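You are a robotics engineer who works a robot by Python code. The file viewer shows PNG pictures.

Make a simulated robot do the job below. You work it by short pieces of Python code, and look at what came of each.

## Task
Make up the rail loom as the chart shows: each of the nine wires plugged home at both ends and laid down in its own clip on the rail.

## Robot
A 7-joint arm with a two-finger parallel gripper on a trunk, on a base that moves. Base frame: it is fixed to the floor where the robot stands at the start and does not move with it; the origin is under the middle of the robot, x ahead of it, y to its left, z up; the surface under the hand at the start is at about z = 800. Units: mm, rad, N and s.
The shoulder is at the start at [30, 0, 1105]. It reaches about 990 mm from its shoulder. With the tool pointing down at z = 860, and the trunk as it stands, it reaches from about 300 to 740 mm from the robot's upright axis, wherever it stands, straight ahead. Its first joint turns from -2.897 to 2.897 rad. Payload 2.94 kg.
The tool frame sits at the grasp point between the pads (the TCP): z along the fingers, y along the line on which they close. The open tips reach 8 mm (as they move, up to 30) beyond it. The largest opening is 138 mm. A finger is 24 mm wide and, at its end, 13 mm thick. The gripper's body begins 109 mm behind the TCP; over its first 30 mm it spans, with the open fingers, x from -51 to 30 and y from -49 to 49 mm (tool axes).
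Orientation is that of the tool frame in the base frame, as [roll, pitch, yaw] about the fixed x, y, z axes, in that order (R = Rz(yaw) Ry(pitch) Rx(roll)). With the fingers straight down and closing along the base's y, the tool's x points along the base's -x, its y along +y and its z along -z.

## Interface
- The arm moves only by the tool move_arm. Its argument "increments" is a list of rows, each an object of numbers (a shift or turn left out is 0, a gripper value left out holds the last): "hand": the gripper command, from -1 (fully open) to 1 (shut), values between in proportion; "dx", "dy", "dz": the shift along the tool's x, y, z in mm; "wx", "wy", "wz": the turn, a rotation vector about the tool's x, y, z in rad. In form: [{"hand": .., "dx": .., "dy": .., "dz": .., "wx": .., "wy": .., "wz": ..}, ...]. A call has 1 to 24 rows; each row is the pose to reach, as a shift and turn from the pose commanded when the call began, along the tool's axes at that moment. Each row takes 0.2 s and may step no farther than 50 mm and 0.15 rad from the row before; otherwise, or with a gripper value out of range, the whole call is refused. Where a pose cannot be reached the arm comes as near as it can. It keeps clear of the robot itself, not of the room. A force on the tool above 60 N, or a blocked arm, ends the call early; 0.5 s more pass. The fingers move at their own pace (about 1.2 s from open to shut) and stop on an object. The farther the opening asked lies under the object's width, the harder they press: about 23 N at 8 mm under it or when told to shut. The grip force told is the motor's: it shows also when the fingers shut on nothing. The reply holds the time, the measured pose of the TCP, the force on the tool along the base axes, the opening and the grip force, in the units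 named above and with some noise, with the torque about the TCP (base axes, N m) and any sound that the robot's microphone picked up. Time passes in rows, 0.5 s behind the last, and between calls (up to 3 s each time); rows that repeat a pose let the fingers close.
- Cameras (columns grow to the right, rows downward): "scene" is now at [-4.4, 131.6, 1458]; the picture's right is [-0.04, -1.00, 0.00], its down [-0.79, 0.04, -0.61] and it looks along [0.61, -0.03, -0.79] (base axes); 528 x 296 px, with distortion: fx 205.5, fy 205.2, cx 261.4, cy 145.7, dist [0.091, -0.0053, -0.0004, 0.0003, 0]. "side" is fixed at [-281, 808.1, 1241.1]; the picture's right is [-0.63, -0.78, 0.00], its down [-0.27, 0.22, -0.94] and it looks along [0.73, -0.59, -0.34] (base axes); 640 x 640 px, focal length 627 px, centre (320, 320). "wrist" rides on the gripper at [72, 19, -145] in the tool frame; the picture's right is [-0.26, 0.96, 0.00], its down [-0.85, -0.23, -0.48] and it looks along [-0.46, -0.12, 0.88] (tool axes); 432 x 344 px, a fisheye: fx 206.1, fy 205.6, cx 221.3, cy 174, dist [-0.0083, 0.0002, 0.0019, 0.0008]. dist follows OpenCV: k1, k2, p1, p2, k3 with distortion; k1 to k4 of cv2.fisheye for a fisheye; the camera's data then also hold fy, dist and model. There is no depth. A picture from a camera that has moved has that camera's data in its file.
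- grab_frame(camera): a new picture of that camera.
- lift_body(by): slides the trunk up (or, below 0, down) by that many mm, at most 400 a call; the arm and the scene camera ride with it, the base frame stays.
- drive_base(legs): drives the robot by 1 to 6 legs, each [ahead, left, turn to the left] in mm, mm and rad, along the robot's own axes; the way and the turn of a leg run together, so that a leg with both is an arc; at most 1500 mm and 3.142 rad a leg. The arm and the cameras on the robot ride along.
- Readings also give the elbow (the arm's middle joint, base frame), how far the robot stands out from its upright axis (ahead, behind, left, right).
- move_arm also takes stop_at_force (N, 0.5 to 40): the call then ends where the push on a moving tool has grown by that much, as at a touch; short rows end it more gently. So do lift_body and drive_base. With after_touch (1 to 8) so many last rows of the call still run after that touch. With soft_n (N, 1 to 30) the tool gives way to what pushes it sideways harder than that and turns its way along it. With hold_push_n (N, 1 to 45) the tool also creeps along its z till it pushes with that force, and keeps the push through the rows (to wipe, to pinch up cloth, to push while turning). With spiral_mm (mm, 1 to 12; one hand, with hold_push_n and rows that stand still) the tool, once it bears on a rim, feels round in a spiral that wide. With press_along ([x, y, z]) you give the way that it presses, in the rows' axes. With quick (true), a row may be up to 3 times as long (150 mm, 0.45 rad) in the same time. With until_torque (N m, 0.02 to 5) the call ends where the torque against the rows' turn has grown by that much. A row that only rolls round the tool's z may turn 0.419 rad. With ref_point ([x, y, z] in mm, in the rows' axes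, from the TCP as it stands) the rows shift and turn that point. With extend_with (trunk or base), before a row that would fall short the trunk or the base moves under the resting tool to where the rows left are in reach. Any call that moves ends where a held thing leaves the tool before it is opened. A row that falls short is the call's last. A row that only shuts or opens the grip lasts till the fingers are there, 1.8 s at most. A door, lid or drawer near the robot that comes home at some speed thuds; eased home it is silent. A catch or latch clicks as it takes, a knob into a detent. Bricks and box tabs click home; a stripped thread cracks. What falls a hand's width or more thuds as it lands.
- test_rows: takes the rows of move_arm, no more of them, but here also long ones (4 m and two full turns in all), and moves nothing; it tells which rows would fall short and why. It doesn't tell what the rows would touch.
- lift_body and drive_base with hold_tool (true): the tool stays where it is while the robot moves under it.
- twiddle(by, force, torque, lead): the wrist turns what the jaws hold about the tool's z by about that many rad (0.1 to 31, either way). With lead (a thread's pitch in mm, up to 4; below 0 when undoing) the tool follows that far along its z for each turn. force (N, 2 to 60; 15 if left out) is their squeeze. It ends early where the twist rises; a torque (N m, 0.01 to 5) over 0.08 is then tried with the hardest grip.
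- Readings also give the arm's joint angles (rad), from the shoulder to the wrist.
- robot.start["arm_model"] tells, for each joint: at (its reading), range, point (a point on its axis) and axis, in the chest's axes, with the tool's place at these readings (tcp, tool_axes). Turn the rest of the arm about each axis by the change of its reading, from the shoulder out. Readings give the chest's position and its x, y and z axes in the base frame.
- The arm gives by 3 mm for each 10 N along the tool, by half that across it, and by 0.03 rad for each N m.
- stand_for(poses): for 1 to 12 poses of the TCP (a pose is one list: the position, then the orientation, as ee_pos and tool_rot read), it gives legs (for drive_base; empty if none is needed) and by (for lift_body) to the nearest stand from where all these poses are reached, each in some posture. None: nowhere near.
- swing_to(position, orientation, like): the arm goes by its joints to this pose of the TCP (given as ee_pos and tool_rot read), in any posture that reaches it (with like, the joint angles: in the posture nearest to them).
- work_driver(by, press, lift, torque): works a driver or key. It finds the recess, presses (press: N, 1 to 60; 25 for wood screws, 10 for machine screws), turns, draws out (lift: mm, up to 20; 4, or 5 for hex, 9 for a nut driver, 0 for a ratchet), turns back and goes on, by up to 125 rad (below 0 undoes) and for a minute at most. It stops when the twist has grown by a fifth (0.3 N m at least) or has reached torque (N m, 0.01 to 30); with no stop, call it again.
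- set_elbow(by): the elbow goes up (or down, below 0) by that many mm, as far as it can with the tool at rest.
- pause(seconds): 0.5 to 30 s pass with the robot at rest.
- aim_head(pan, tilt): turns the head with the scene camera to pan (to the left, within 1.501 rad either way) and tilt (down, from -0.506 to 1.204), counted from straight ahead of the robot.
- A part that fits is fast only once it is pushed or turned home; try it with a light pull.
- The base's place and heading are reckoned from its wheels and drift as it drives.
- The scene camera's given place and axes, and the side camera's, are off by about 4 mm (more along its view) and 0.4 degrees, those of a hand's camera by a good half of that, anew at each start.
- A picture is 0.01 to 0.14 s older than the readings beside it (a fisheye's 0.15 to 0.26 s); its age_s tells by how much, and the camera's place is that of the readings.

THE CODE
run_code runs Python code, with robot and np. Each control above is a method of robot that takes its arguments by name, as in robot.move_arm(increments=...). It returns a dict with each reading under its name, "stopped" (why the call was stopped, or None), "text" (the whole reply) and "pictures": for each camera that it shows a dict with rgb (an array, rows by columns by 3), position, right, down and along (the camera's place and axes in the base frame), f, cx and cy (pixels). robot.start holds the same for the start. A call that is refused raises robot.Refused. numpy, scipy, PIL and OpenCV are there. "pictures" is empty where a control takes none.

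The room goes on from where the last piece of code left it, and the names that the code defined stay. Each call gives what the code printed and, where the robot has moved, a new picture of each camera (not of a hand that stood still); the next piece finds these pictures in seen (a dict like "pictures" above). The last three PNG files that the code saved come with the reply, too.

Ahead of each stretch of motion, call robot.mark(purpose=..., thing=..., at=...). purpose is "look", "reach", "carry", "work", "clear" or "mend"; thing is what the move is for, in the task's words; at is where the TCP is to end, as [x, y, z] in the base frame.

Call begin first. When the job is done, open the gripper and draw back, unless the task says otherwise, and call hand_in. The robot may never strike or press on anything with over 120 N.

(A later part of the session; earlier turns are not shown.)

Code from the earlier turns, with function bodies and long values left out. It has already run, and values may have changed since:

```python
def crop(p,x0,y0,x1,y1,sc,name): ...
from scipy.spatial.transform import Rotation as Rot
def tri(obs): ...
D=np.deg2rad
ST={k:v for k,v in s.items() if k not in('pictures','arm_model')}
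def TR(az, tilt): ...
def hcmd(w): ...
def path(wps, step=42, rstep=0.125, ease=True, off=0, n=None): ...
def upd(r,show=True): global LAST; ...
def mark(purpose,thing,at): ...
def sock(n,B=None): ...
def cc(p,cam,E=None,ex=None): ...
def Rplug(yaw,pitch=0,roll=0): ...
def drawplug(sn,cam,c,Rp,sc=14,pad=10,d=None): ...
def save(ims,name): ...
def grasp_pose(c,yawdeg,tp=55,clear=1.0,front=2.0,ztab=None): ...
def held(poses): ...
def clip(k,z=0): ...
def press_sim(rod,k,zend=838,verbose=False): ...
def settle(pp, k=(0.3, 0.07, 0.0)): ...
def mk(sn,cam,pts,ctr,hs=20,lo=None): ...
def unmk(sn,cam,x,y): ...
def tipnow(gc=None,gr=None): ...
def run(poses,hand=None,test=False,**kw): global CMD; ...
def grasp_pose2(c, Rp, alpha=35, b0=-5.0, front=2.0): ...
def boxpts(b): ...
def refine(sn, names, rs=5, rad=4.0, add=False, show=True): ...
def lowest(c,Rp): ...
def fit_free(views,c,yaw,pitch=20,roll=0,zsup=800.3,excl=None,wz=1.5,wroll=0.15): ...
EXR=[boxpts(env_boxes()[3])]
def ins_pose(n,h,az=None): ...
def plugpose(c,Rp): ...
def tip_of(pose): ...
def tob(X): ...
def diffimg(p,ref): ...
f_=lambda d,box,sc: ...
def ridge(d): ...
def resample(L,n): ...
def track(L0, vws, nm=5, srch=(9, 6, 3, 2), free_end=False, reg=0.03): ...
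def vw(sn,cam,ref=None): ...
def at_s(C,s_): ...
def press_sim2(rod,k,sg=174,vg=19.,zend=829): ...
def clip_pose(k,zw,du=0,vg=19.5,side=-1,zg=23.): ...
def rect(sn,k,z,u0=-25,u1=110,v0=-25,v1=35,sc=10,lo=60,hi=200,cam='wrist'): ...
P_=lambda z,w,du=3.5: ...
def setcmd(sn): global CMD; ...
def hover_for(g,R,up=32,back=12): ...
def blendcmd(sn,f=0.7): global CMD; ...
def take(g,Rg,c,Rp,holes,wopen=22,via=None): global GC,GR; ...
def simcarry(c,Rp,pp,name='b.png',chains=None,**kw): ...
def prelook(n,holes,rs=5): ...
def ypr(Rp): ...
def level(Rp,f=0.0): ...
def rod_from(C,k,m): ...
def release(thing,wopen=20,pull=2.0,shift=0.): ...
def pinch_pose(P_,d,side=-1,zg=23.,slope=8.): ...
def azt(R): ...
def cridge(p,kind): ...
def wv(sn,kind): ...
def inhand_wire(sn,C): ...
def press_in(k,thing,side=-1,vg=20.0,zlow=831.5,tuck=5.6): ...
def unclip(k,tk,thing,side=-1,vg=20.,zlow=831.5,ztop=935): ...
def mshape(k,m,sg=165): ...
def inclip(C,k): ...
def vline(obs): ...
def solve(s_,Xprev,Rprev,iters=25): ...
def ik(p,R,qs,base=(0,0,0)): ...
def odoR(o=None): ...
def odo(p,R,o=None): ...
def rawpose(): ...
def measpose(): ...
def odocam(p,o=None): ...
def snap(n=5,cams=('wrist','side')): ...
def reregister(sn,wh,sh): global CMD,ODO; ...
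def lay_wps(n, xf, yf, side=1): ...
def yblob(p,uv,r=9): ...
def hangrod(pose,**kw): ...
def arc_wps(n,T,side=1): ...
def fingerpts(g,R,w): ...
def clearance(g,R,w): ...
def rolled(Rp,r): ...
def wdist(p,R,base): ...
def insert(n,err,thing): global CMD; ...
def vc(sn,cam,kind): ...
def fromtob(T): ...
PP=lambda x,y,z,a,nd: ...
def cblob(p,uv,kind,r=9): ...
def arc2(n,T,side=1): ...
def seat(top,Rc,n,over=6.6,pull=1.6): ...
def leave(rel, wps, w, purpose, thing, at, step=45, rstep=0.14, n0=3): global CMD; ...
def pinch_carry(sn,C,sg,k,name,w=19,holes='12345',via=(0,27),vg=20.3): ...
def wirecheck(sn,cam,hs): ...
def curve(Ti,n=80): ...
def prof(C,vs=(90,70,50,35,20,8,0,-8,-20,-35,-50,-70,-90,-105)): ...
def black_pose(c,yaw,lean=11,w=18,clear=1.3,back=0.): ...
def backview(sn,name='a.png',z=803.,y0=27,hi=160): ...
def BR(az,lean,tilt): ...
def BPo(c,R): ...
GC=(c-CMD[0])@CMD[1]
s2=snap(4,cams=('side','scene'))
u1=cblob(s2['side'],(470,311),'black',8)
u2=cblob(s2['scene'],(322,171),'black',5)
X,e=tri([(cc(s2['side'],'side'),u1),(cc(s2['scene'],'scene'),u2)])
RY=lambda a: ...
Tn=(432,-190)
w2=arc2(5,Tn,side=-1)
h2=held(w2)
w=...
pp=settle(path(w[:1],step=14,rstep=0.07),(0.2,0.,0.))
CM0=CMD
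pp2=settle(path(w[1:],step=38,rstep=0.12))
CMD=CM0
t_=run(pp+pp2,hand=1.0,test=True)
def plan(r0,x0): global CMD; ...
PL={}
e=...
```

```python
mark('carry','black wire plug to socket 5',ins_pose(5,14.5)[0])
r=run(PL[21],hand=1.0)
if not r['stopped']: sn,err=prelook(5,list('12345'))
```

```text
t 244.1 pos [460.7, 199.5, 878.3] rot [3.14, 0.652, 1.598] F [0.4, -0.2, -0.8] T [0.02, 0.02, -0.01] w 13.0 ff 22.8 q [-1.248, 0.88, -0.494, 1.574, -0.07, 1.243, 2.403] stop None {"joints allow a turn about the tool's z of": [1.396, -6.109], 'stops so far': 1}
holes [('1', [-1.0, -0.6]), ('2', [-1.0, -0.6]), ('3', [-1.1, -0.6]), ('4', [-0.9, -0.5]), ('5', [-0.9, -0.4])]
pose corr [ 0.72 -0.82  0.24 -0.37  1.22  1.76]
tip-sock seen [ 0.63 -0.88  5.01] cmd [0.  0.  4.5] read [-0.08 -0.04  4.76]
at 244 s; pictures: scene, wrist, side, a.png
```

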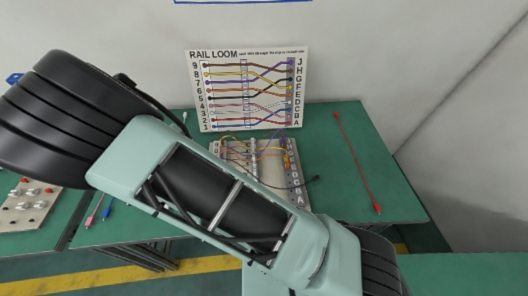

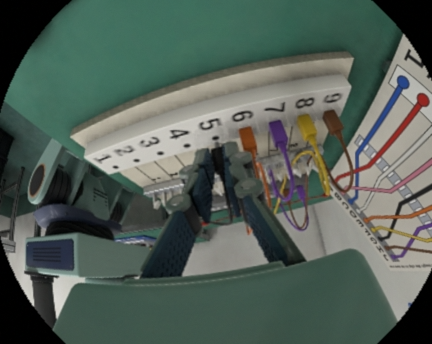

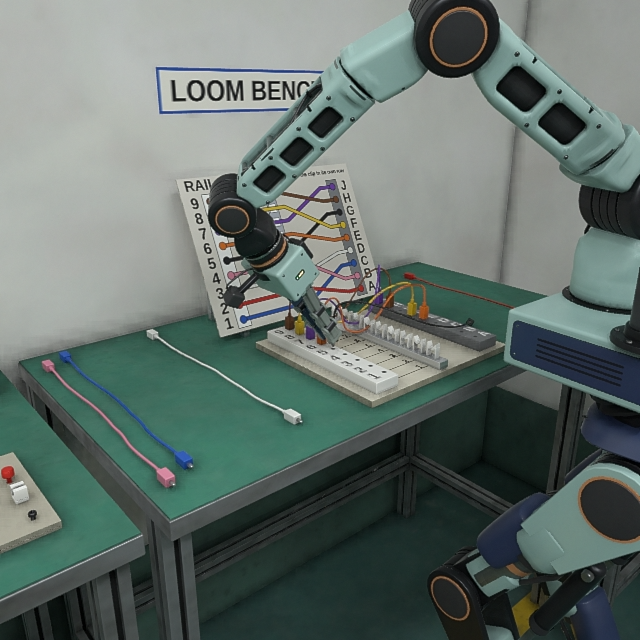

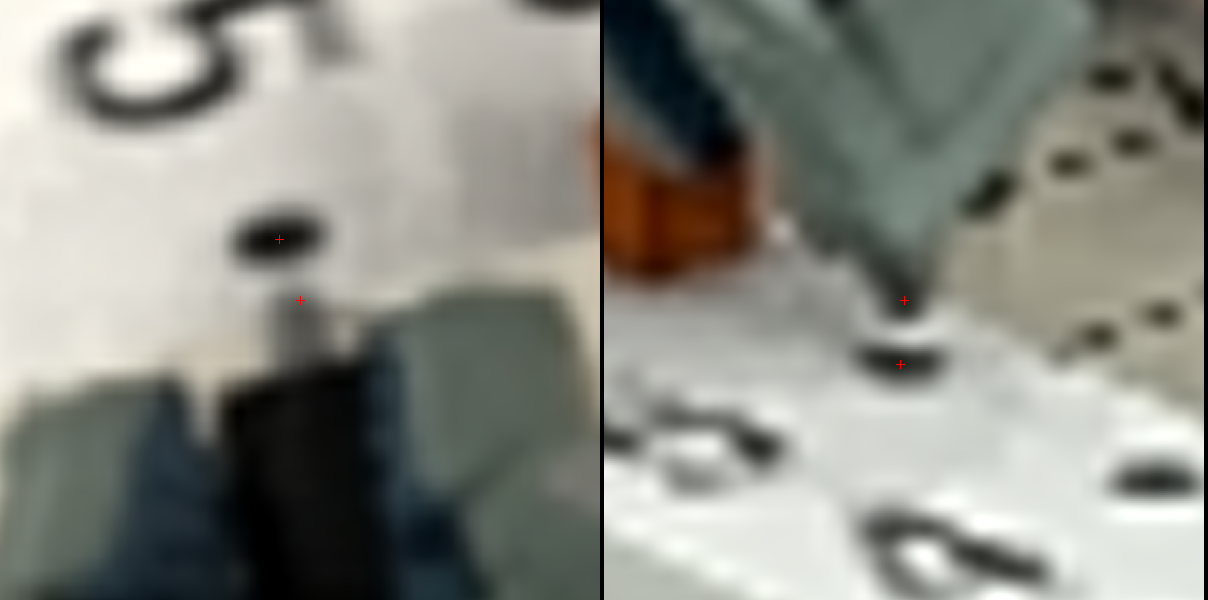

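```python
snI=sn
s2=snap(10,cams=('side','scene'))
crop(s2['side'],330,260,510,380,6,'b.png'); crop(s2['scene'],240,140,340,210,10,'c.png')
u1=cblob(s2['side'],(468,321),'black',6); u2=cblob(s2['scene'],(316,178),'black',4)
X,e=tri([(cc(s2['side'],'side'),u1),(cc(s2['scene'],'scene'),u2)]); print(X,e,tob(X))
```

```text
[ 432.39 -150.68  810.1 ] [ 0.11  0.05 -0.12 -0.18] [  83.61 -213.01  810.1 ]
at 244 s; pictures: b.png, c.png
```

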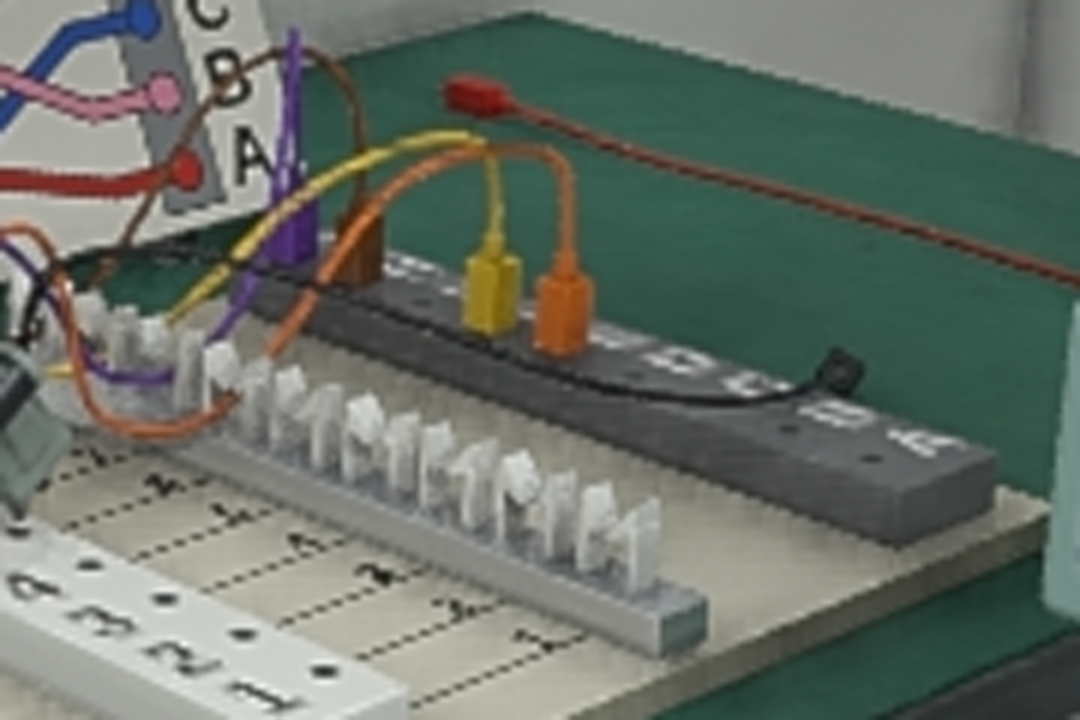

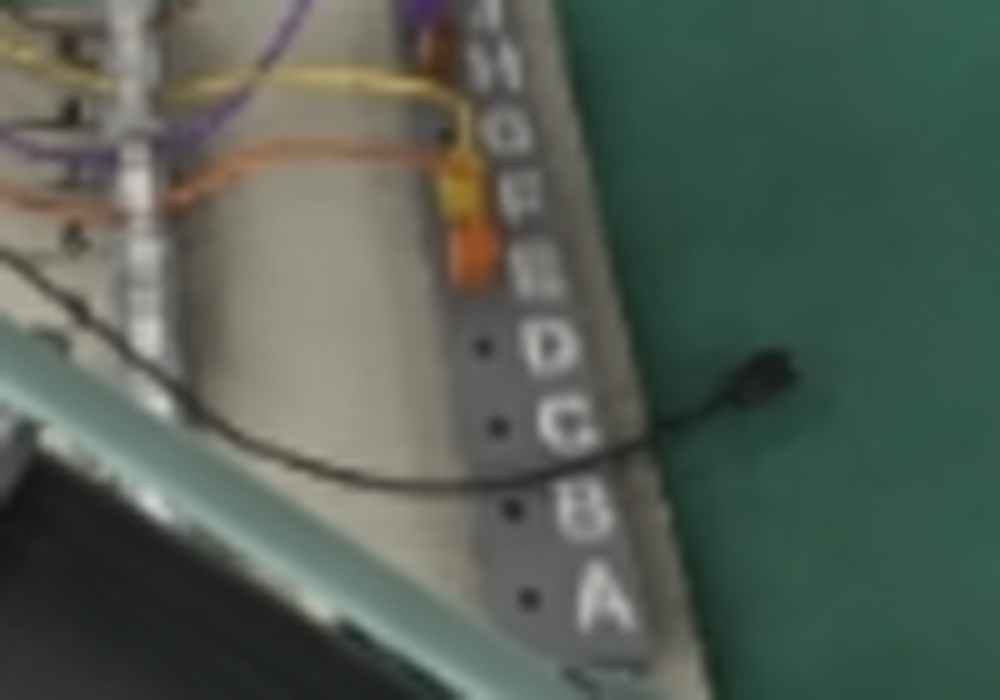

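```python
top,Rc,ok=insert(5,err+np.array([0,0,-0.9]),'black wire plug into socket 5')
if ok: print(seat(top,Rc,5))
s2=snap(10,cams=('side','scene'))
print(EXR)
for r0 in (-40,0,40):
    cf,Rf=fit_free([(s2,'side'),(s2,'scene')],X,-58,20,r0,excl=EXR,wroll=0.02)
save([drawplug(s2,'side',cf,Rf,pad=14),drawplug(s2,'scene',cf,Rf,pad=10)],'a.png')
```

```text
t 245.3 pos [461.9, 199.5, 870.9] rot [3.135, 0.653, 1.597] F [1.8, 0.2, 3.2] T [-0.09, -0.11, 0.04] w 13.0 ff 23.0 q [-1.25, 0.892, -0.492, 1.574, -0.068, 1.23, 2.41] stop None {"joints allow a turn about the tool's z of": [1.396, -6.109], 'stops so far': 1}
depth (read) 3.3
t 246.4 pos [460.8, 199.2, 864.7] rot [3.133, 0.662, 1.594] F [2.1, 0.8, 18.2] T [-0.33, -0.1, 0.03] w 13.0 ff 22.8 q [-1.25, 0.916, -0.489, 1.56, -0.066, 1.23, 2.417] stop None {"joints allow a turn about the tool's z of": [1.396, -6.109], 'heard': 'snap', 'stops so far': 1}
t 247.3 pos [460.9, 198.7, 865.1] rot [3.137, 0.647, 1.598] F [2.8, -0.6, -5.2] T [0.03, -0.1, 0.07] w 13.0 ff 22.4 q [-1.248, 0.899, -0.49, 1.58, -0.063, 1.215, 2.412] stop None {'mean force': [2.74, -0.86, -4.61], "joints allow a turn about the tool's z of": [1.396, -6.109], 'stops so far': 1}
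zs -8.774000000000001
True
[array([[329.9 , -92.65, 800.  ],
       [329.9 , -92.65, 832.5 ],
       [328.7 , -41.67, 800.  ],
       [328.7 , -41.67, 832.5 ],
       [605.83, -86.13, 800.  ],
       [605.83, -86.13, 832.5 ],
       [604.62, -35.15, 800.  ],
       [604.62, -35.15, 832.5 ]])]
plug [ 431.47 -150.41  811.33] yaw -59.6 pitch 13.6 roll -35.4 low 800.4 rms 2.5
plug [ 431.43 -149.87  811.87] yaw -55.8 pitch 23.0 roll 19.3 low 800.4 rms 2.3
plug [ 431.47 -150.    811.31] yaw -58.9 pitch 17.3 roll 20.8 low 800.5 rms 2.3
at 247 s; pictures: scene, wrist, side, a.png
```

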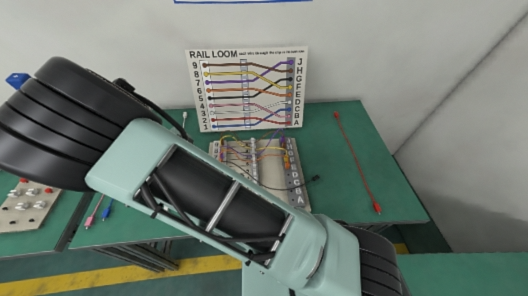

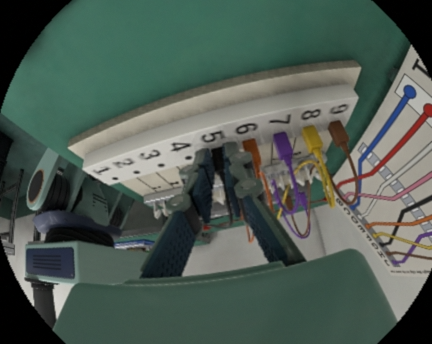

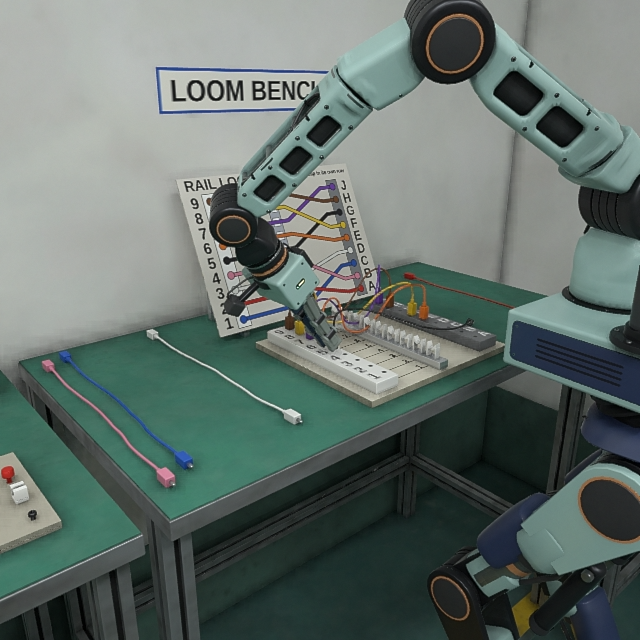

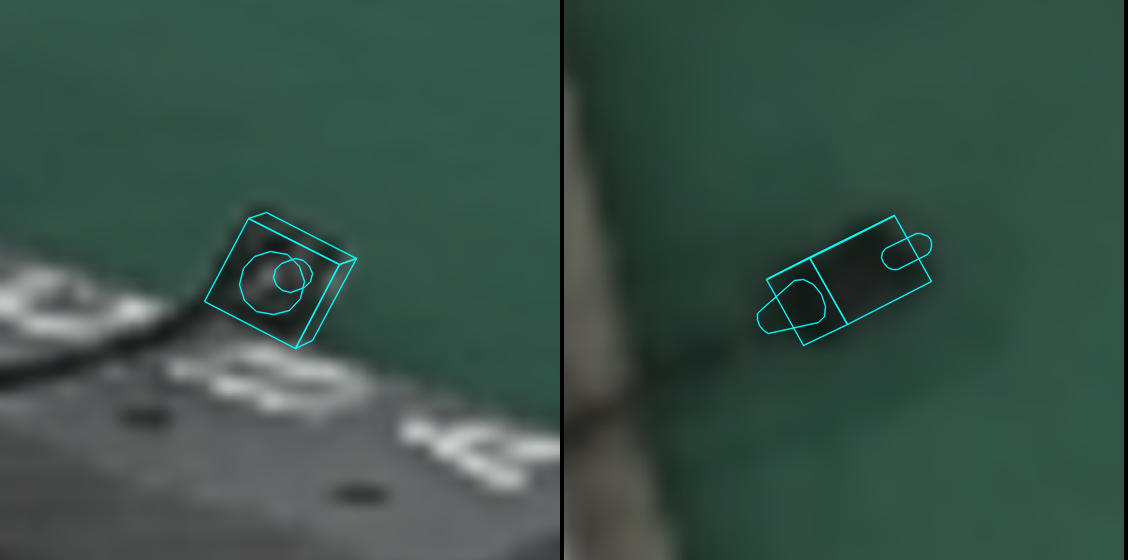

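```python
cf,Rf=fit_free([(s2,'side'),(s2,'scene')],cf,-58,19,24,excl=EXR,wroll=0.02)
gB,RgB=grasp_pose2(cf,rolled(Rf,14),b0=-6.5,front=2.4)
def fp(x,y,yaw,roll=0): return grasp_pose2(np.array([x,y,810.]),Rplug(D(yaw),D(19),D(roll)),b0=-7)
poses={'bfree':(gB,RgB),'bhov':hover_for(gB,RgB,30,12),'G':ins_pose('G',0),'clip5':clip_pose(5,831),'pink':grasp_pose(np.array([327,552,806.]),181),'hangP':PP(392,545,1142,186,54),'white':grasp_pose(np.array([356,342,806.]),181),
 'B':ins_pose('B',0),'C':ins_pose('C',0),'A':ins_pose('A',0),'s4':ins_pose(4,0),'s1':ins_pose(1,0),'clip1':clip_pose(1,831),'clip2':clip_pose(2,831),'pinch1':(np.array([350,110,1010.]),TR(-90,-14)),
 'lfree':fp(385,295,80),'lfreeY':fp(385,280,55,-20),'red':grasp_pose(np.array([323,-317,806.]),181),'hangR':PP(392,-310,1142,176,54),'rfree':fp(365,-160,-88),'rfreeY':fp(365,-150,-58,14)}
for b in ((25,125),(0,125),(-20,125),(-30,100),(-40,140),(-60,125),(-20,160)):
    print(b,{k:int(wdist(*v,b)) for k,v in poses.items()})
```

```text
plug [ 431.65 -150.3   811.37] yaw -58.6 pitch 17.6 roll 20.8 low 800.5 rms 2.3
(25, 125) {'bfree': 290, 'bhov': 278, 'G': 598, 'clip5': 411, 'pink': 683, 'hangP': 627, 'white': 600, 'B': 490, 'C': 510, 'A': 471, 's4': 442, 's1': 368, 'clip1': 292, 'clip2': 322, 'pinch1': 348, 'lfree': 304, 'lfreeY': 195, 'red': 684, 'hangR': 638, 'rfree': 327, 'rfreeY': 241}
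(0, 125) {'bfree': 312, 'bhov': 300, 'G': 618, 'clip5': 436, 'pink': 702, 'hangP': 641, 'white': 623, 'B': 507, 'C': 527, 'A': 487, 's4': 463, 's1': 388, 'clip1': 317, 'clip2': 346, 'pinch1': 370, 'lfree': 328, 'lfreeY': 218, 'red': 703, 'hangR': 651, 'rfree': 351, 'rfreeY': 260}
(-20, 125) {'bfree': 329, 'bhov': 317, 'G': 634, 'clip5': 455, 'pink': 717, 'hangP': 652, 'white': 641, 'B': 521, 'C': 542, 'A': 500, 's4': 480, 's1': 404, 'clip1': 337, 'clip2': 366, 'pinch1': 387, 'lfree': 348, 'lfreeY': 237, 'red': 718, 'hangR': 662, 'rfree': 370, 'rfreeY': 276}
(-30, 100) {'bfree': 328, 'bhov': 317, 'G': 629, 'clip5': 464, 'pink': 740, 'hangP': 674, 'white': 659, 'B': 511, 'C': 533, 'A': 489, 's4': 502, 's1': 427, 'clip1': 344, 'clip2': 374, 'pinch1': 392, 'lfree': 359, 'lfreeY': 252, 'red': 711, 'hangR': 652, 'rfree': 372, 'rfreeY': 272}
(-40, 140) {'bfree': 353, 'bhov': 342, 'G': 659, 'clip5': 477, 'pink': 724, 'hangP': 654, 'white': 655, 'B': 545, 'C': 567, 'A': 525, 's4': 491, 's1': 412, 'clip1': 359, 'clip2': 388, 'pinch1': 408, 'lfree': 368, 'lfreeY': 254, 'red': 743, 'hangR': 683, 'rfree': 393, 'rfreeY': 301}
(-60, 125) {'bfree': 365, 'bhov': 354, 'G': 667, 'clip5': 495, 'pink': 749, 'hangP': 675, 'white': 678, 'B': 550, 'C': 572, 'A': 528, 's4': 515, 's1': 437, 'clip1': 376, 'clip2': 406, 'pinch1': 423, 'lfree': 388, 'lfreeY': 275, 'red': 750, 'hangR': 685, 'rfree': 408, 'rfreeY': 310}
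(-20, 160) {'bfree': 346, 'bhov': 334, 'G': 655, 'clip5': 460, 'pink': 697, 'hangP': 630, 'white': 630, 'B': 546, 'C': 566, 'A': 526, 's4': 464, 's1': 384, 'clip1': 343, 'clip2': 372, 'pinch1': 396, 'lfree': 350, 'lfreeY': 233, 'red': 740, 'hangR': 685, 'rfree': 382, 'rfreeY': 297}
at 247 s; pictures: none, as the robot has not moved
```

```python
rel=release('black wire plug in socket 5',19,pull=1.6,shift=-0.3)
mid=(np.array([480,-105,972.]),TR(288,6))
ok=leave(rel,[((470,218,985),TR(130,-22)),((500,70,1002),TR(205,-3)),mid],24,'reach','free plug of the black wire',gB)
if ok and not LAST['stopped']:
    upd(robot.drive_base(legs=[[-85,229,0]],hold_tool=True))
    print(ST['robot x, y, heading'])
    sn=snap(8,cams=('wrist','side','scene'))
    print(CMD[0],measpose()[0])
    save([mk(sn,'wrist',[sock(n) for n in 'ABCDG1234'],sock('D'),130),mk(sn,'scene',[sock(n) for n in 'ABCDG1234'],clip(4,830),70)],'a.png')
```

```text
35 would fall short: row 16, 17, 18 (row 16: joint 6, 7 at its end (1 is at the shoulder); short by 2.0 mm and 0.192 rad; another posture of the arm reaches the last pose; with extend_with the robot looks for a place from which the rows are in reach)
at 247 s; pictures: scene, wrist, side
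```

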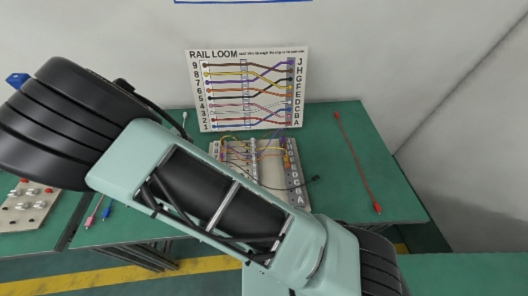

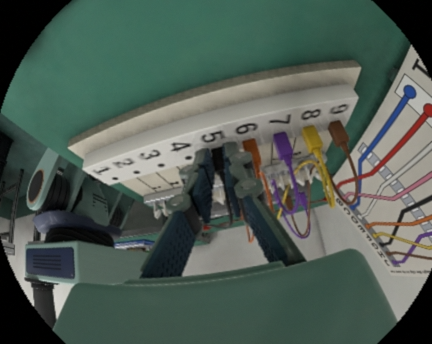

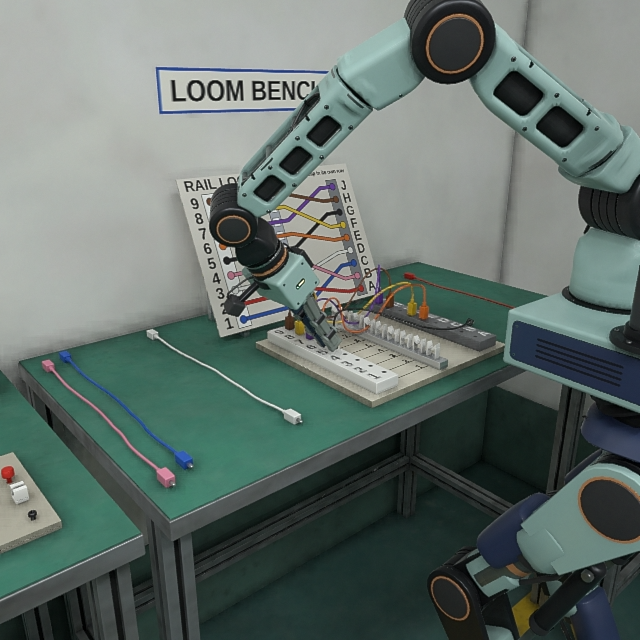

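```python
def trial(rel,wps,w,step=45,rstep=0.14,showq=False):
    global CMD
    CM0=CMD
    if rel: CMD=(rel[-1][0],rel[-1][1])
    pp=settle(path(wps,step=step,rstep=rstep),(0.25,0,0,0)); CMD=CM0
    rows=list(rel)+[(p,R,hcmd(w) if w else 1.0) for p,R in pp]
    if showq:
        q=np.array(ST['joint angles'])
        for i,(p,R,_) in enumerate(rows):
            q,e=ik(p,R,q)
            if i%4==0 or i==len(rows)-1: print(q.round(2),round(e,1),end=' | ')
        print()
    print(len(rows),run(rows,test=True)); return rows
trial(rel,[((470,218,985),TR(130,-22)),((500,70,1002),TR(205,-3)),mid],24,showq=True)
trial(rel,[((470,218,985),TR(130,-22)),((505,100,1002),TR(200,-3)),((505,-40,990),TR(262,0))],24,showq=True);
```

```text
[-1.25  0.9  -0.49  1.57 -0.06  1.22  2.41] 0.0 | [-1.26  0.86 -0.49  1.49 -0.07  1.35  2.41] 0.0 | [-1.32  0.56 -0.5   1.74 -0.19  1.12  2.06] 0.0 | [-1.27  0.34 -0.5   1.92 -0.2   0.9   1.49] 0.0 | [-1.07  0.2  -0.52  2.05 -0.06  0.81  0.66] 0.0 | [-0.83  0.18 -0.53  2.06  0.12  0.89 -0.25] 0.0 | [-0.71  0.16 -0.54  2.09  0.07  0.9  -0.89] 0.0 | [-0.59  0.14 -0.56  2.16  0.    0.84 -1.51] 0.0 | [-0.51  0.13 -0.57  2.22 -0.04  0.77 -1.91] 0.0 | [-0.51  0.13 -0.57  2.22 -0.04  0.77 -1.91] 0.0 | 
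35 would fall short: row 16, 17, 18 (row 16: joint 6, 7 at its end (1 is at the shoulder); short by 2.0 mm and 0.192 rad; another posture of the arm reaches the last pose; with extend_with the robot looks for a place from which the rows are in reach)
[-1.25  0.9  -0.49  1.57 -0.06  1.22  2.41] 0.0 | [-1.26  0.86 -0.49  1.49 -0.07  1.35  2.41] 0.0 | [-1.32  0.55 -0.5   1.74 -0.19  1.11  2.05] 0.0 | [-1.26  0.34 -0.5   1.92 -0.18  0.9   1.44] 0.0 | [-1.05  0.23 -0.51  2.   -0.    0.83  0.56] 0.0 | [-0.84  0.21 -0.53  2.02  0.14  0.9  -0.29] 0.0 | [-0.69  0.18 -0.54  2.07  0.13  0.91 -1.01] 0.0 | [-0.58  0.19 -0.55  2.08  0.13  0.9  -1.47] 0.0 | [-0.58  0.19 -0.55  2.08  0.13  0.9  -1.47] 0.0 | 
31 every row is in reach
at 247 s; pictures: scene, wrist, side
```

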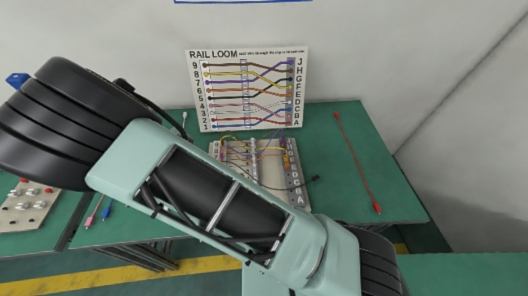

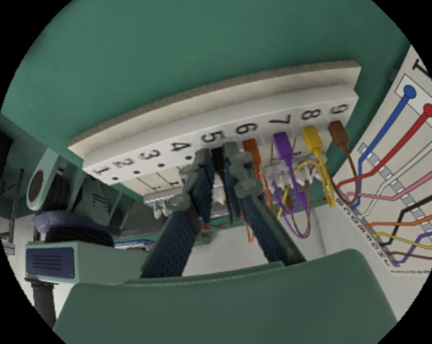

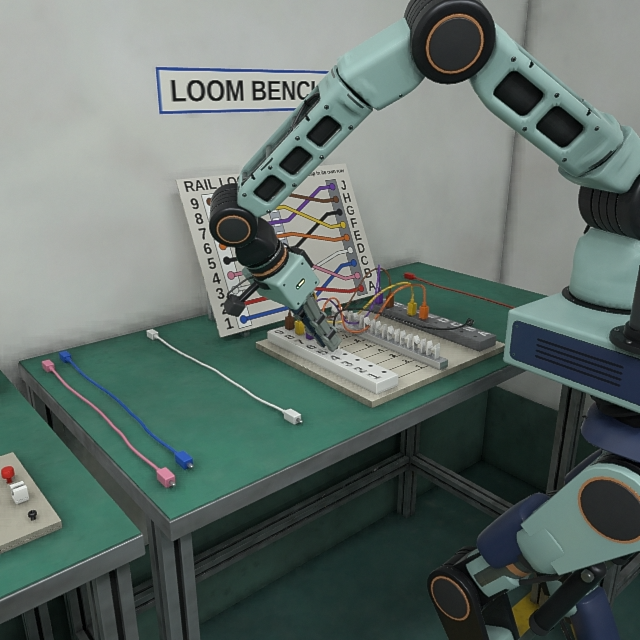

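```python
CM0=CMD; CMD=(np.array([505,-40,990.]),TR(262,0))
hv=hover_for(gB,RgB,30,12)
pp=path([((445,-115,930),TR(290,22)),hv,(gB,RgB)],step=30,rstep=0.12)
CMD=(gB,RgB); pp+=path([plugpose((440,-150,860),Rplug(D(-65),D(35),D(10))),plugpose((490,-125,915),Rplug(D(-80),D(62),0)),ins_pose('G',40),ins_pose('G',0)],step=35); CMD=CM0
for qs in ([0.4,0.5,0,1.7,0,0.9,-1.7],[-0.3,0.7,-0.9,1.7,0.5,0.9,-2.2]):
    q=np.array(qs)
    for i,(p,R) in enumerate(pp):
        q,e=ik(p,R,q,base=(-85,229,0))
        if i%3==0: print(q.round(2),round(e,1))
    print()
```

```text
[ 0.4   0.45 -0.    1.67 -0.04  1.   -1.86] 0.0
[ 0.42  0.39 -0.02  1.9  -0.29  0.71 -1.97] 0.0
[ 0.43  0.36 -0.07  2.21 -0.93  0.27 -1.55] 0.0
[ 0.64  0.54  0.05  2.4  -2.82  0.49  0.23] 0.0
[ 0.58  0.48 -0.04  2.26 -2.41  0.12 -0.14] 0.0
[ 0.35  0.51 -0.34  1.88 -2.86 -0.62  0.45] 0.0
[ 0.42  0.72 -0.33  1.4  -2.78 -1.21  0.56] 0.0
[ 0.48  0.91 -0.31  1.21 -2.54 -1.47  0.59] 0.0
[ 0.52  1.07 -0.3   1.14 -2.42 -1.51  0.57] 0.0

[-0.24  0.62 -0.9   1.67  0.51  1.09 -2.28] 0.0
[-0.29  0.56 -0.92  1.9   0.4   0.73 -2.53] 0.0
[-0.25  0.5  -0.86  2.21  0.64  0.21 -3.  ] 0.0
[ 0.11  0.61 -0.52  2.4  -0.15 -0.47 -2.25] 0.0
[ 0.27  0.51 -0.39  2.26 -0.63 -0.11 -1.85] 0.0
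[ 0.49  0.5  -0.17  1.88  0.13  0.6  -2.57] 0.0
[ 0.53  0.71 -0.16  1.4   0.24  1.18 -2.51] 0.0
[ 0.57  0.89 -0.14  1.21  0.49  1.43 -2.48] 0.0
[ 0.6   1.05 -0.13  1.14  0.59  1.46 -2.51] 0.0
at 247 s; pictures: none, as the robot has not moved
```

```python
rel=release('black wire plug in socket 5',19,pull=1.6,shift=-0.3)
ok=leave(rel,[((470,218,985),TR(130,-22)),((505,100,1002),TR(200,-3)),((505,-40,990),TR(262,0))],24,'reach','free plug of the black wire',gB)
if ok and not LAST['stopped']:
    upd(robot.drive_base(legs=[[-85,229,0]],hold_tool=True))
    print(ST['robot x, y, heading'])
    sn=snap(8,cams=('wrist','side','scene'))
    print(CMD[0],measpose()[0])
    save([mk(sn,'wrist',[sock(n) for n in 'ABCDG1234'],sock('D'),130),mk(sn,'scene',[sock(n) for n in 'ABCDG1234'],clip(4,830),70)],'a.png')
```

```text
31 every row is in reach
t 249.4 pos [465.2, 221.7, 955.4] rot [-3.114, 0.519, 1.944] F [1.5, -0.4, -0.1] T [0.03, 0.02, -0.02] w 24.0 ff 0.0 q [-1.29, 0.625, -0.471, 1.677, -0.183, 1.178, 2.161] stop None {"joints allow a turn about the tool's z of": [1.92, -5.76], 'stops so far': 1}
t 254.0 pos [506.2, -39.1, 990.3] rot [3.14, 0.002, -1.706] F [-0.5, 0.0, 0.6] T [-0.01, 0.0, 0.01] w 24.0 ff 0.0 q [-0.283, 0.171, -0.225, 2.075, 0.051, 0.901, -1.407] stop None {'mean force': [0.17, -0.45, -0.22], "joints allow a turn about the tool's z of": [5.411, -1.571], 'stops so far': 1}
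t 259.4 pos [504.4, -38.8, 990.3] rot [3.14, 0.002, -1.707] F [0.1, 0.2, -0.1] T [-0.03, -0.01, 0.0] w 24.0 ff 0.0 q [0.141, 0.492, -0.347, 1.63, 0.185, 1.054, -1.977] stop None {'stops so far': 1}
[2.0, 158.0, -0.008]
[505. -40. 990.] [503.38 -38.98 990.3 ]
at 259 s; pictures: scene, wrist, side, a.png
```

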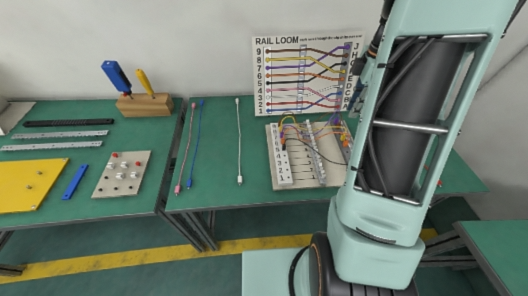

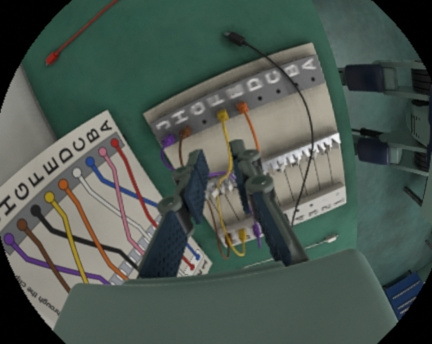

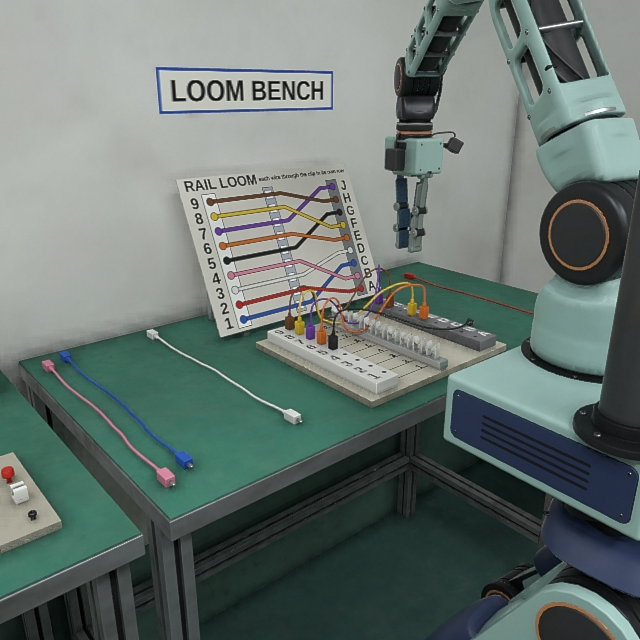

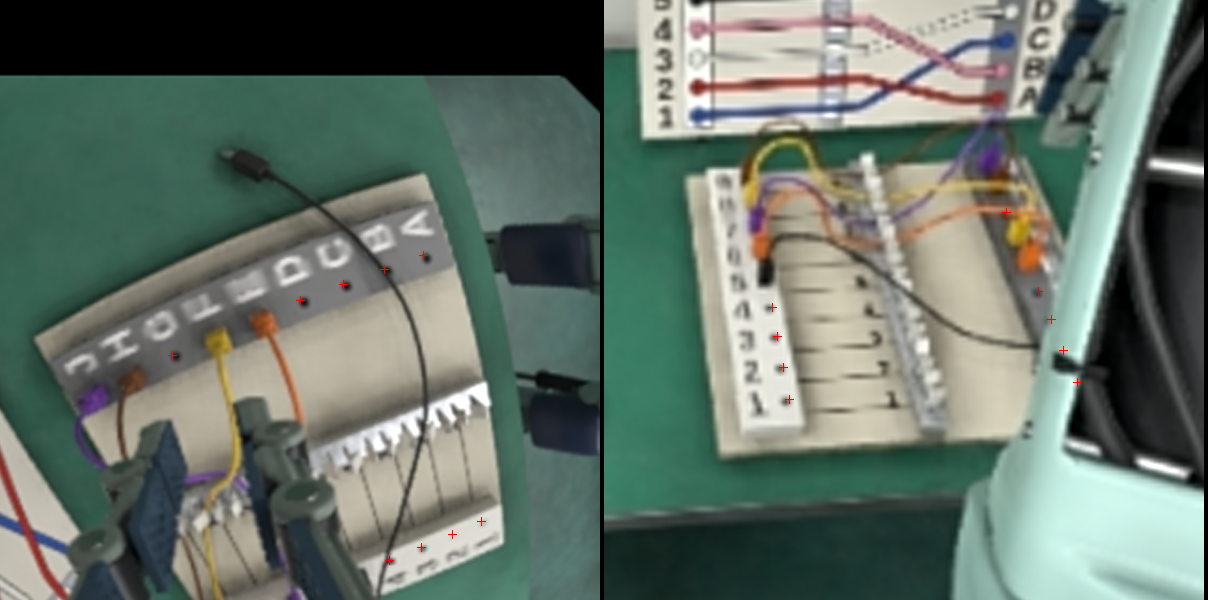

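```python
reregister(sn,list('ACDG13'),list('1234D'))
SNr3=sn; REF={'side':sn['side'],'scene':sn['scene']}
refine(sn,list('ACDG'))
cf,Rf=fit_free([(sn,'wrist'),(sn,'side')],cf,-58,19,24,excl=EXR,wroll=0.02)
save([drawplug(sn,'wrist',cf,Rf,pad=10),drawplug(sn,'side',cf,Rf,pad=14)],'a.png')
blendcmd(sn)
gB,RgB=grasp_pose2(cf,rolled(Rf,14),b0=-6.5,front=2.4); hv=hover_for(gB,RgB,30,12); print(gB,fingerpts(gB,RgB,23)[:,2].min())
rowsB=trial([],[((450,-110,935),TR(287,20)),hv],24,step=36,rstep=0.13)
trial([],[((450,-110,935),TR(287,20)),hv,(gB,RgB),plugpose((440,-150,860),Rplug(D(-65),D(35),D(10))),plugpose((490,-125,915),Rplug(D(-80),D(62),0)),ins_pose('G',40),ins_pose('G',0)],24,step=36,rstep=0.13);
```

```text
ODO [ 0.88 -2.26 -0.34] [('wA', [0.1, -0.0]), ('wC', [0.1, 0.1]), ('wD', [0.1, 0.1]), ('wG', [0.0, 0.2]), ('w3', [0.1, -0.0]), ('s1', [0.1, -0.2]), ('s2', [0.1, -0.2]), ('s3', [0.1, -0.1]), ('s4', [0.2, -0.0]), ('sD', [0.0, 0.0])]
holes [('A', [-0.1, 0.0]), ('C', [-0.1, -0.0]), ('D', [-0.2, -0.1]), ('G', [-0.0, -0.3])]
pose corr [-0.05  0.15  0.35  0.17 -0.13  1.09]
plug [ 432.38 -149.54  811.47] yaw -54.7 pitch 18.8 roll 20.4 low 800.5 rms 2.4
[ 420.62 -141.05  836.05] 801.4895083328572
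12 every row is in reach
25 every row is in reach
at 259 s; pictures: scene, wrist, side, a.png
```

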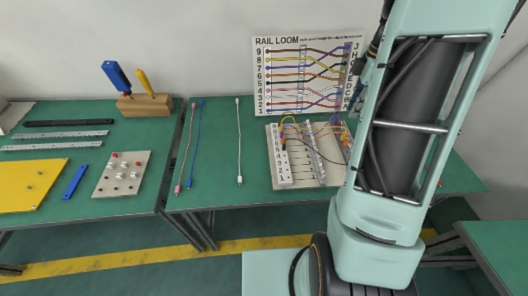

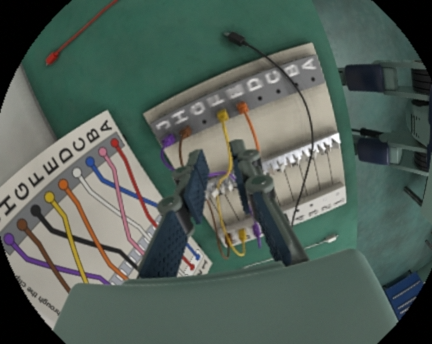

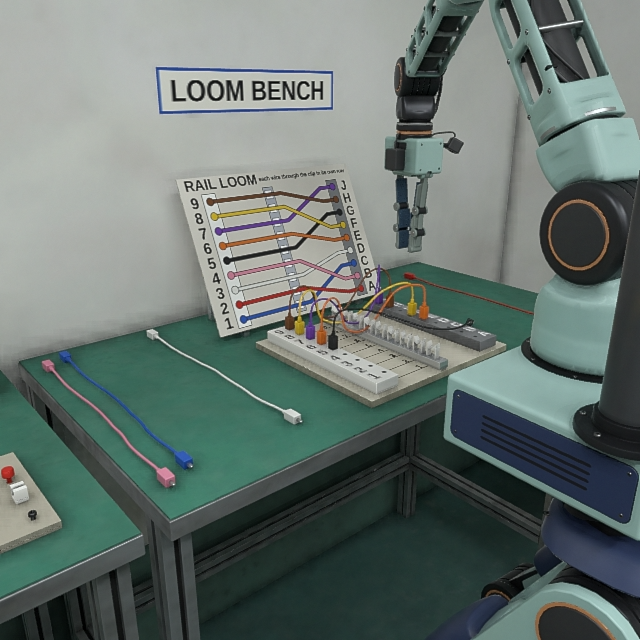

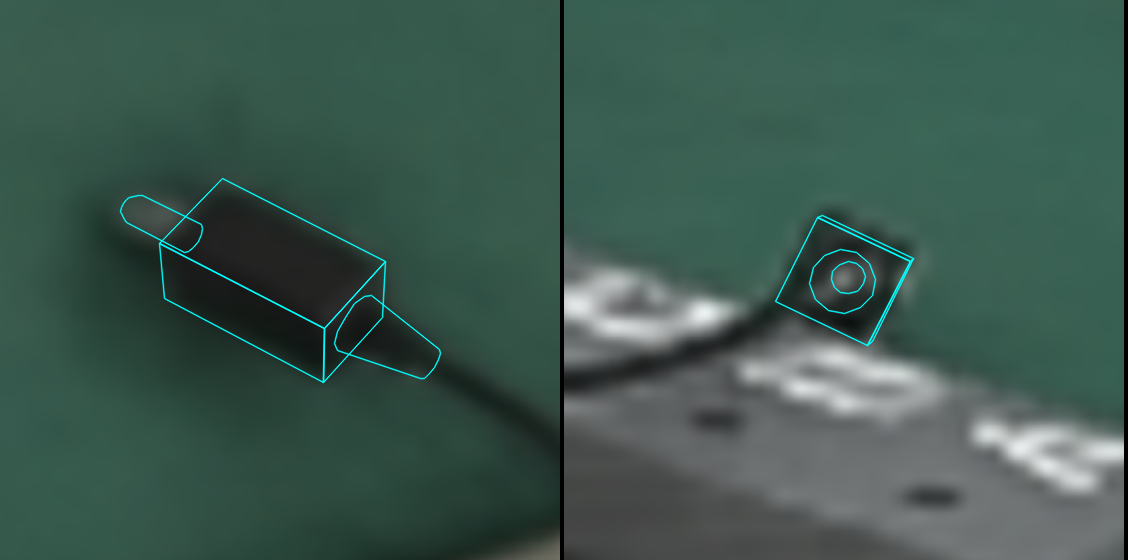

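```python
gB,RgB=grasp_pose2(cf,rolled(Rf,11),b0=-6.5,front=2.4); hv=hover_for(gB,RgB,30,12)
pp=settle(path([((450,-112,937),TR(288,20)),hv],step=36,rstep=0.13),(0.25,0,0,0))
mark('reach','free plug of the black wire',gB)
r=run(pp,hand=hcmd(24))
sn=snap(8); refine(sn,list('ACDG'))
cf2,Rf2=fit_free([(sn,'wrist')],cf,*ypr(Rf),excl=EXR,wroll=0.02)
save([drawplug(sn,'wrist',cf2,Rf2,pad=18),drawplug(sn,'wrist',cf,Rf,pad=18)],'a.png')
```

```text
t 261.9 pos [414.3, -134.8, 875.7] rot [-2.921, -0.62, -1.149] F [0.1, -0.1, 0.9] T [0.0, -0.01, 0.01] w 24.0 ff 0.0 q [0.047, 0.515, -0.593, 2.403, -0.298, -0.354, -2.236] stop None {'mean force': [0.07, -0.58, 0.21], "joints allow a turn about the tool's z of": [6.283, -2.443], 'stops so far': 1}
holes [('C', [2.3, 0.4]), ('D', [1.8, 0.3]), ('G', [1.3, -0.2])]
pose corr [ 2.28  0.73 -0.11  0.17 -0.77  1.16]
plug [ 432.37 -149.4   811.92] yaw -53.8 pitch 21.3 roll 25.7 low 800.3 rms 1.4
at 262 s; pictures: scene, wrist, side, a.png
```

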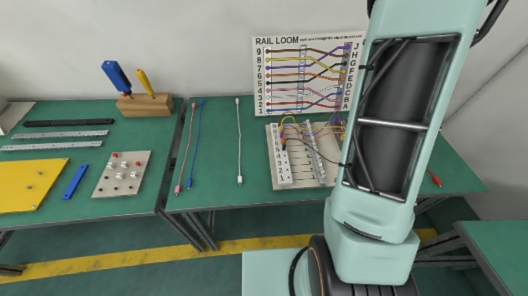

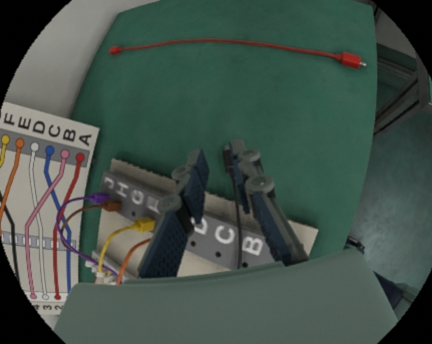

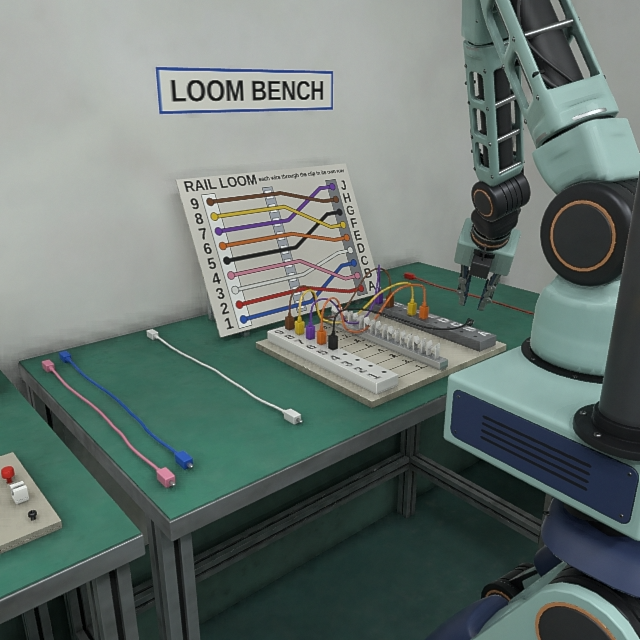

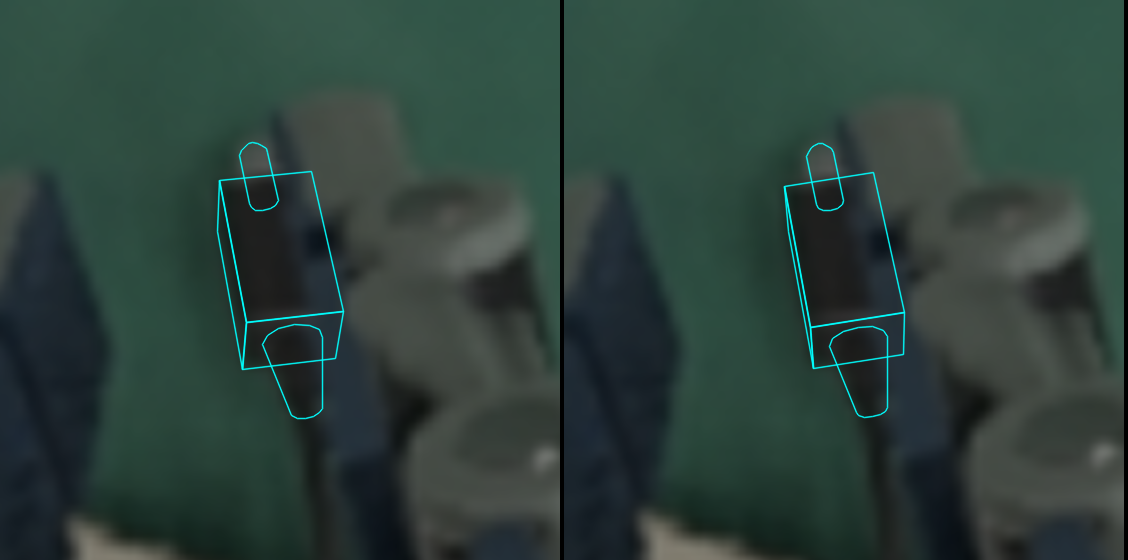

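```python
blendcmd(sn,0.85)
cf=(cf+cf2)/2; Rp=Rplug(D(-54.3),D(19.5),D(12))
g,Rg=grasp_pose2(cf,Rp,b0=-6.3,front=2.4); print(fingerpts(g,Rg,24)[:,2].min())
sn=take(g,Rg,cf,Rp,list('CDG'),wopen=24)
ch,Rh=held([sn['pose']])[0]
save([drawplug(sn,'wrist',ch,Rh,pad=14),mk(sn,'wrist',[tip_of(sn['pose'])],ch,28)],'a.png')
```

```text
802.6484127936875
t 263.7 pos [419.1, -139.3, 836.0] rot [-2.898, -0.598, -1.153] F [-1.0, -0.7, -0.1] T [0.01, 0.01, 0.01] w 12.8 ff 23.2 q [0.147, 0.632, -0.511, 2.368, -0.321, -0.45, -2.206] stop None {"joints allow a turn about the tool's z of": [6.283, -2.443], 'stops so far': 1}
holes [('C', [1.6, 0.4]), ('G', [1.3, 0.6])]
pose corr [ 1.16 -0.16  0.86  0.6  -0.7  -0.85]
pose-cmd [-0.24 -0.64  0.08]
GC [-4.4  -0.28 28.32] alpha 35.03837359470247
at 264 s; pictures: scene, wrist, side, a.png
```

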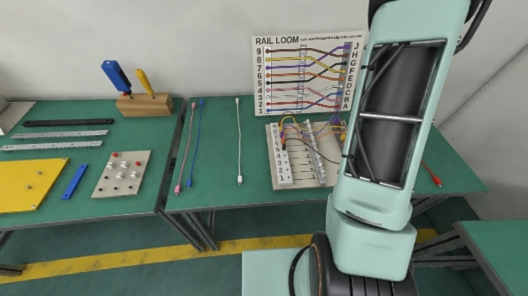

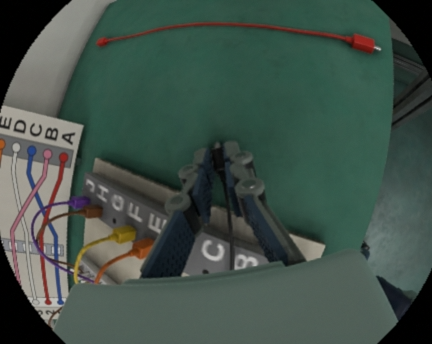

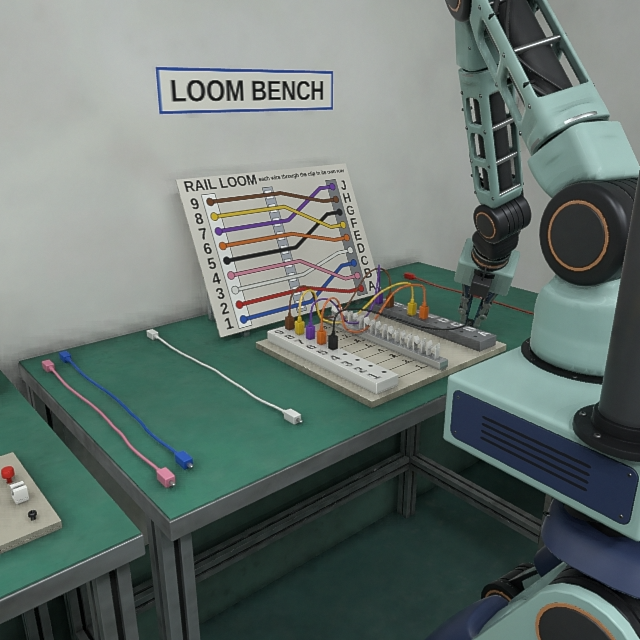

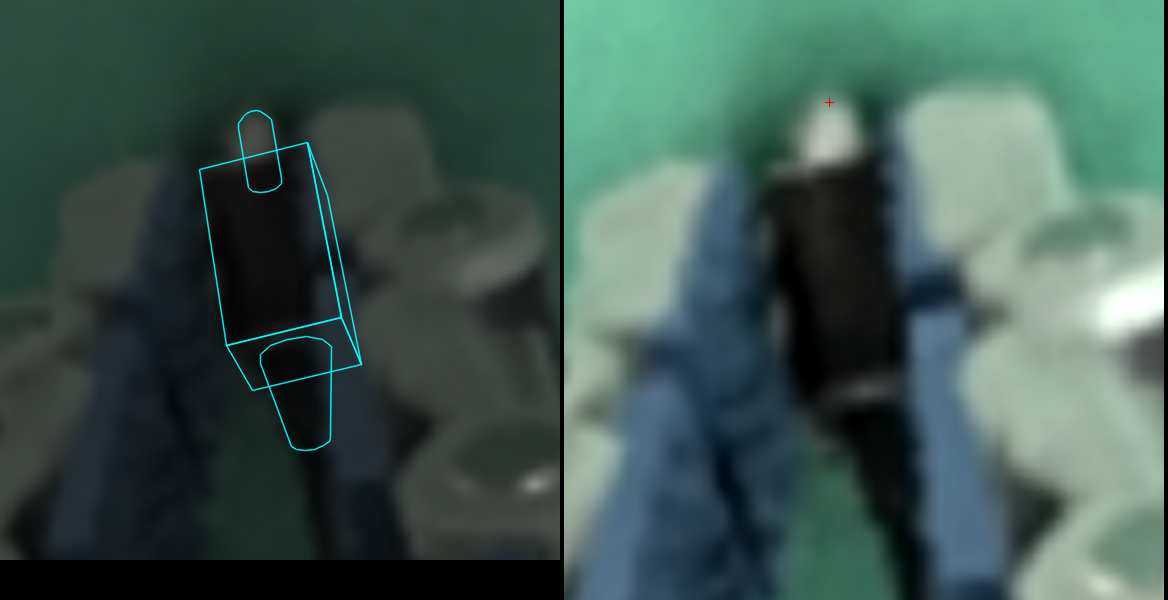

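```python
GC[1]=0.2
def off(pose,d): return (pose[0]+np.array(d,float),pose[1])
wps=[plugpose((433,-149,852),Rplug(D(-60),D(30),D(9))),plugpose((448,-128,940),Rplug(D(-74),D(56),D(3))),plugpose((512,-100,952),Rplug(D(-85),D(76),0)),off(ins_pose('G',48),(0,-7,0)),ins_pose('G',28),ins_pose('G',14.5)]
pp=settle(path(wps,step=33,rstep=0.12))
t_=run(pp,hand=1.0,test=True); print(len(pp),t_)
if t_.startswith('every'):
    mark('carry','black wire plug to socket G',wps[-1][0])
    r=run(pp,hand=1.0)
    if not r['stopped']: sn,err=prelook('G',list('ABCDG'))
```

```text
16 every row is in reach
t 267.1 pos [524.7, -67.8, 879.6] rot [3.138, 0.609, -1.551] F [0.2, 0.0, -1.3] T [0.01, -0.04, 0.01] w 12.8 ff 22.8 q [0.836, 1.016, 0.332, 1.183, 0.208, 1.351, -2.281] stop None {"joints allow a turn about the tool's z of": [5.76, -1.396], 'stops so far': 1}
holes [('G', [2.0, -1.0])]
pose corr [ 1.97  0.15  0.47  0.13 -0.72 -0.3 ]
tip-sock seen [0.66 0.12 5.52] cmd [-0.   0.   4.5] read [-1.35 -0.04  5.05]
at 267 s; pictures: scene, wrist, side, a.png
```

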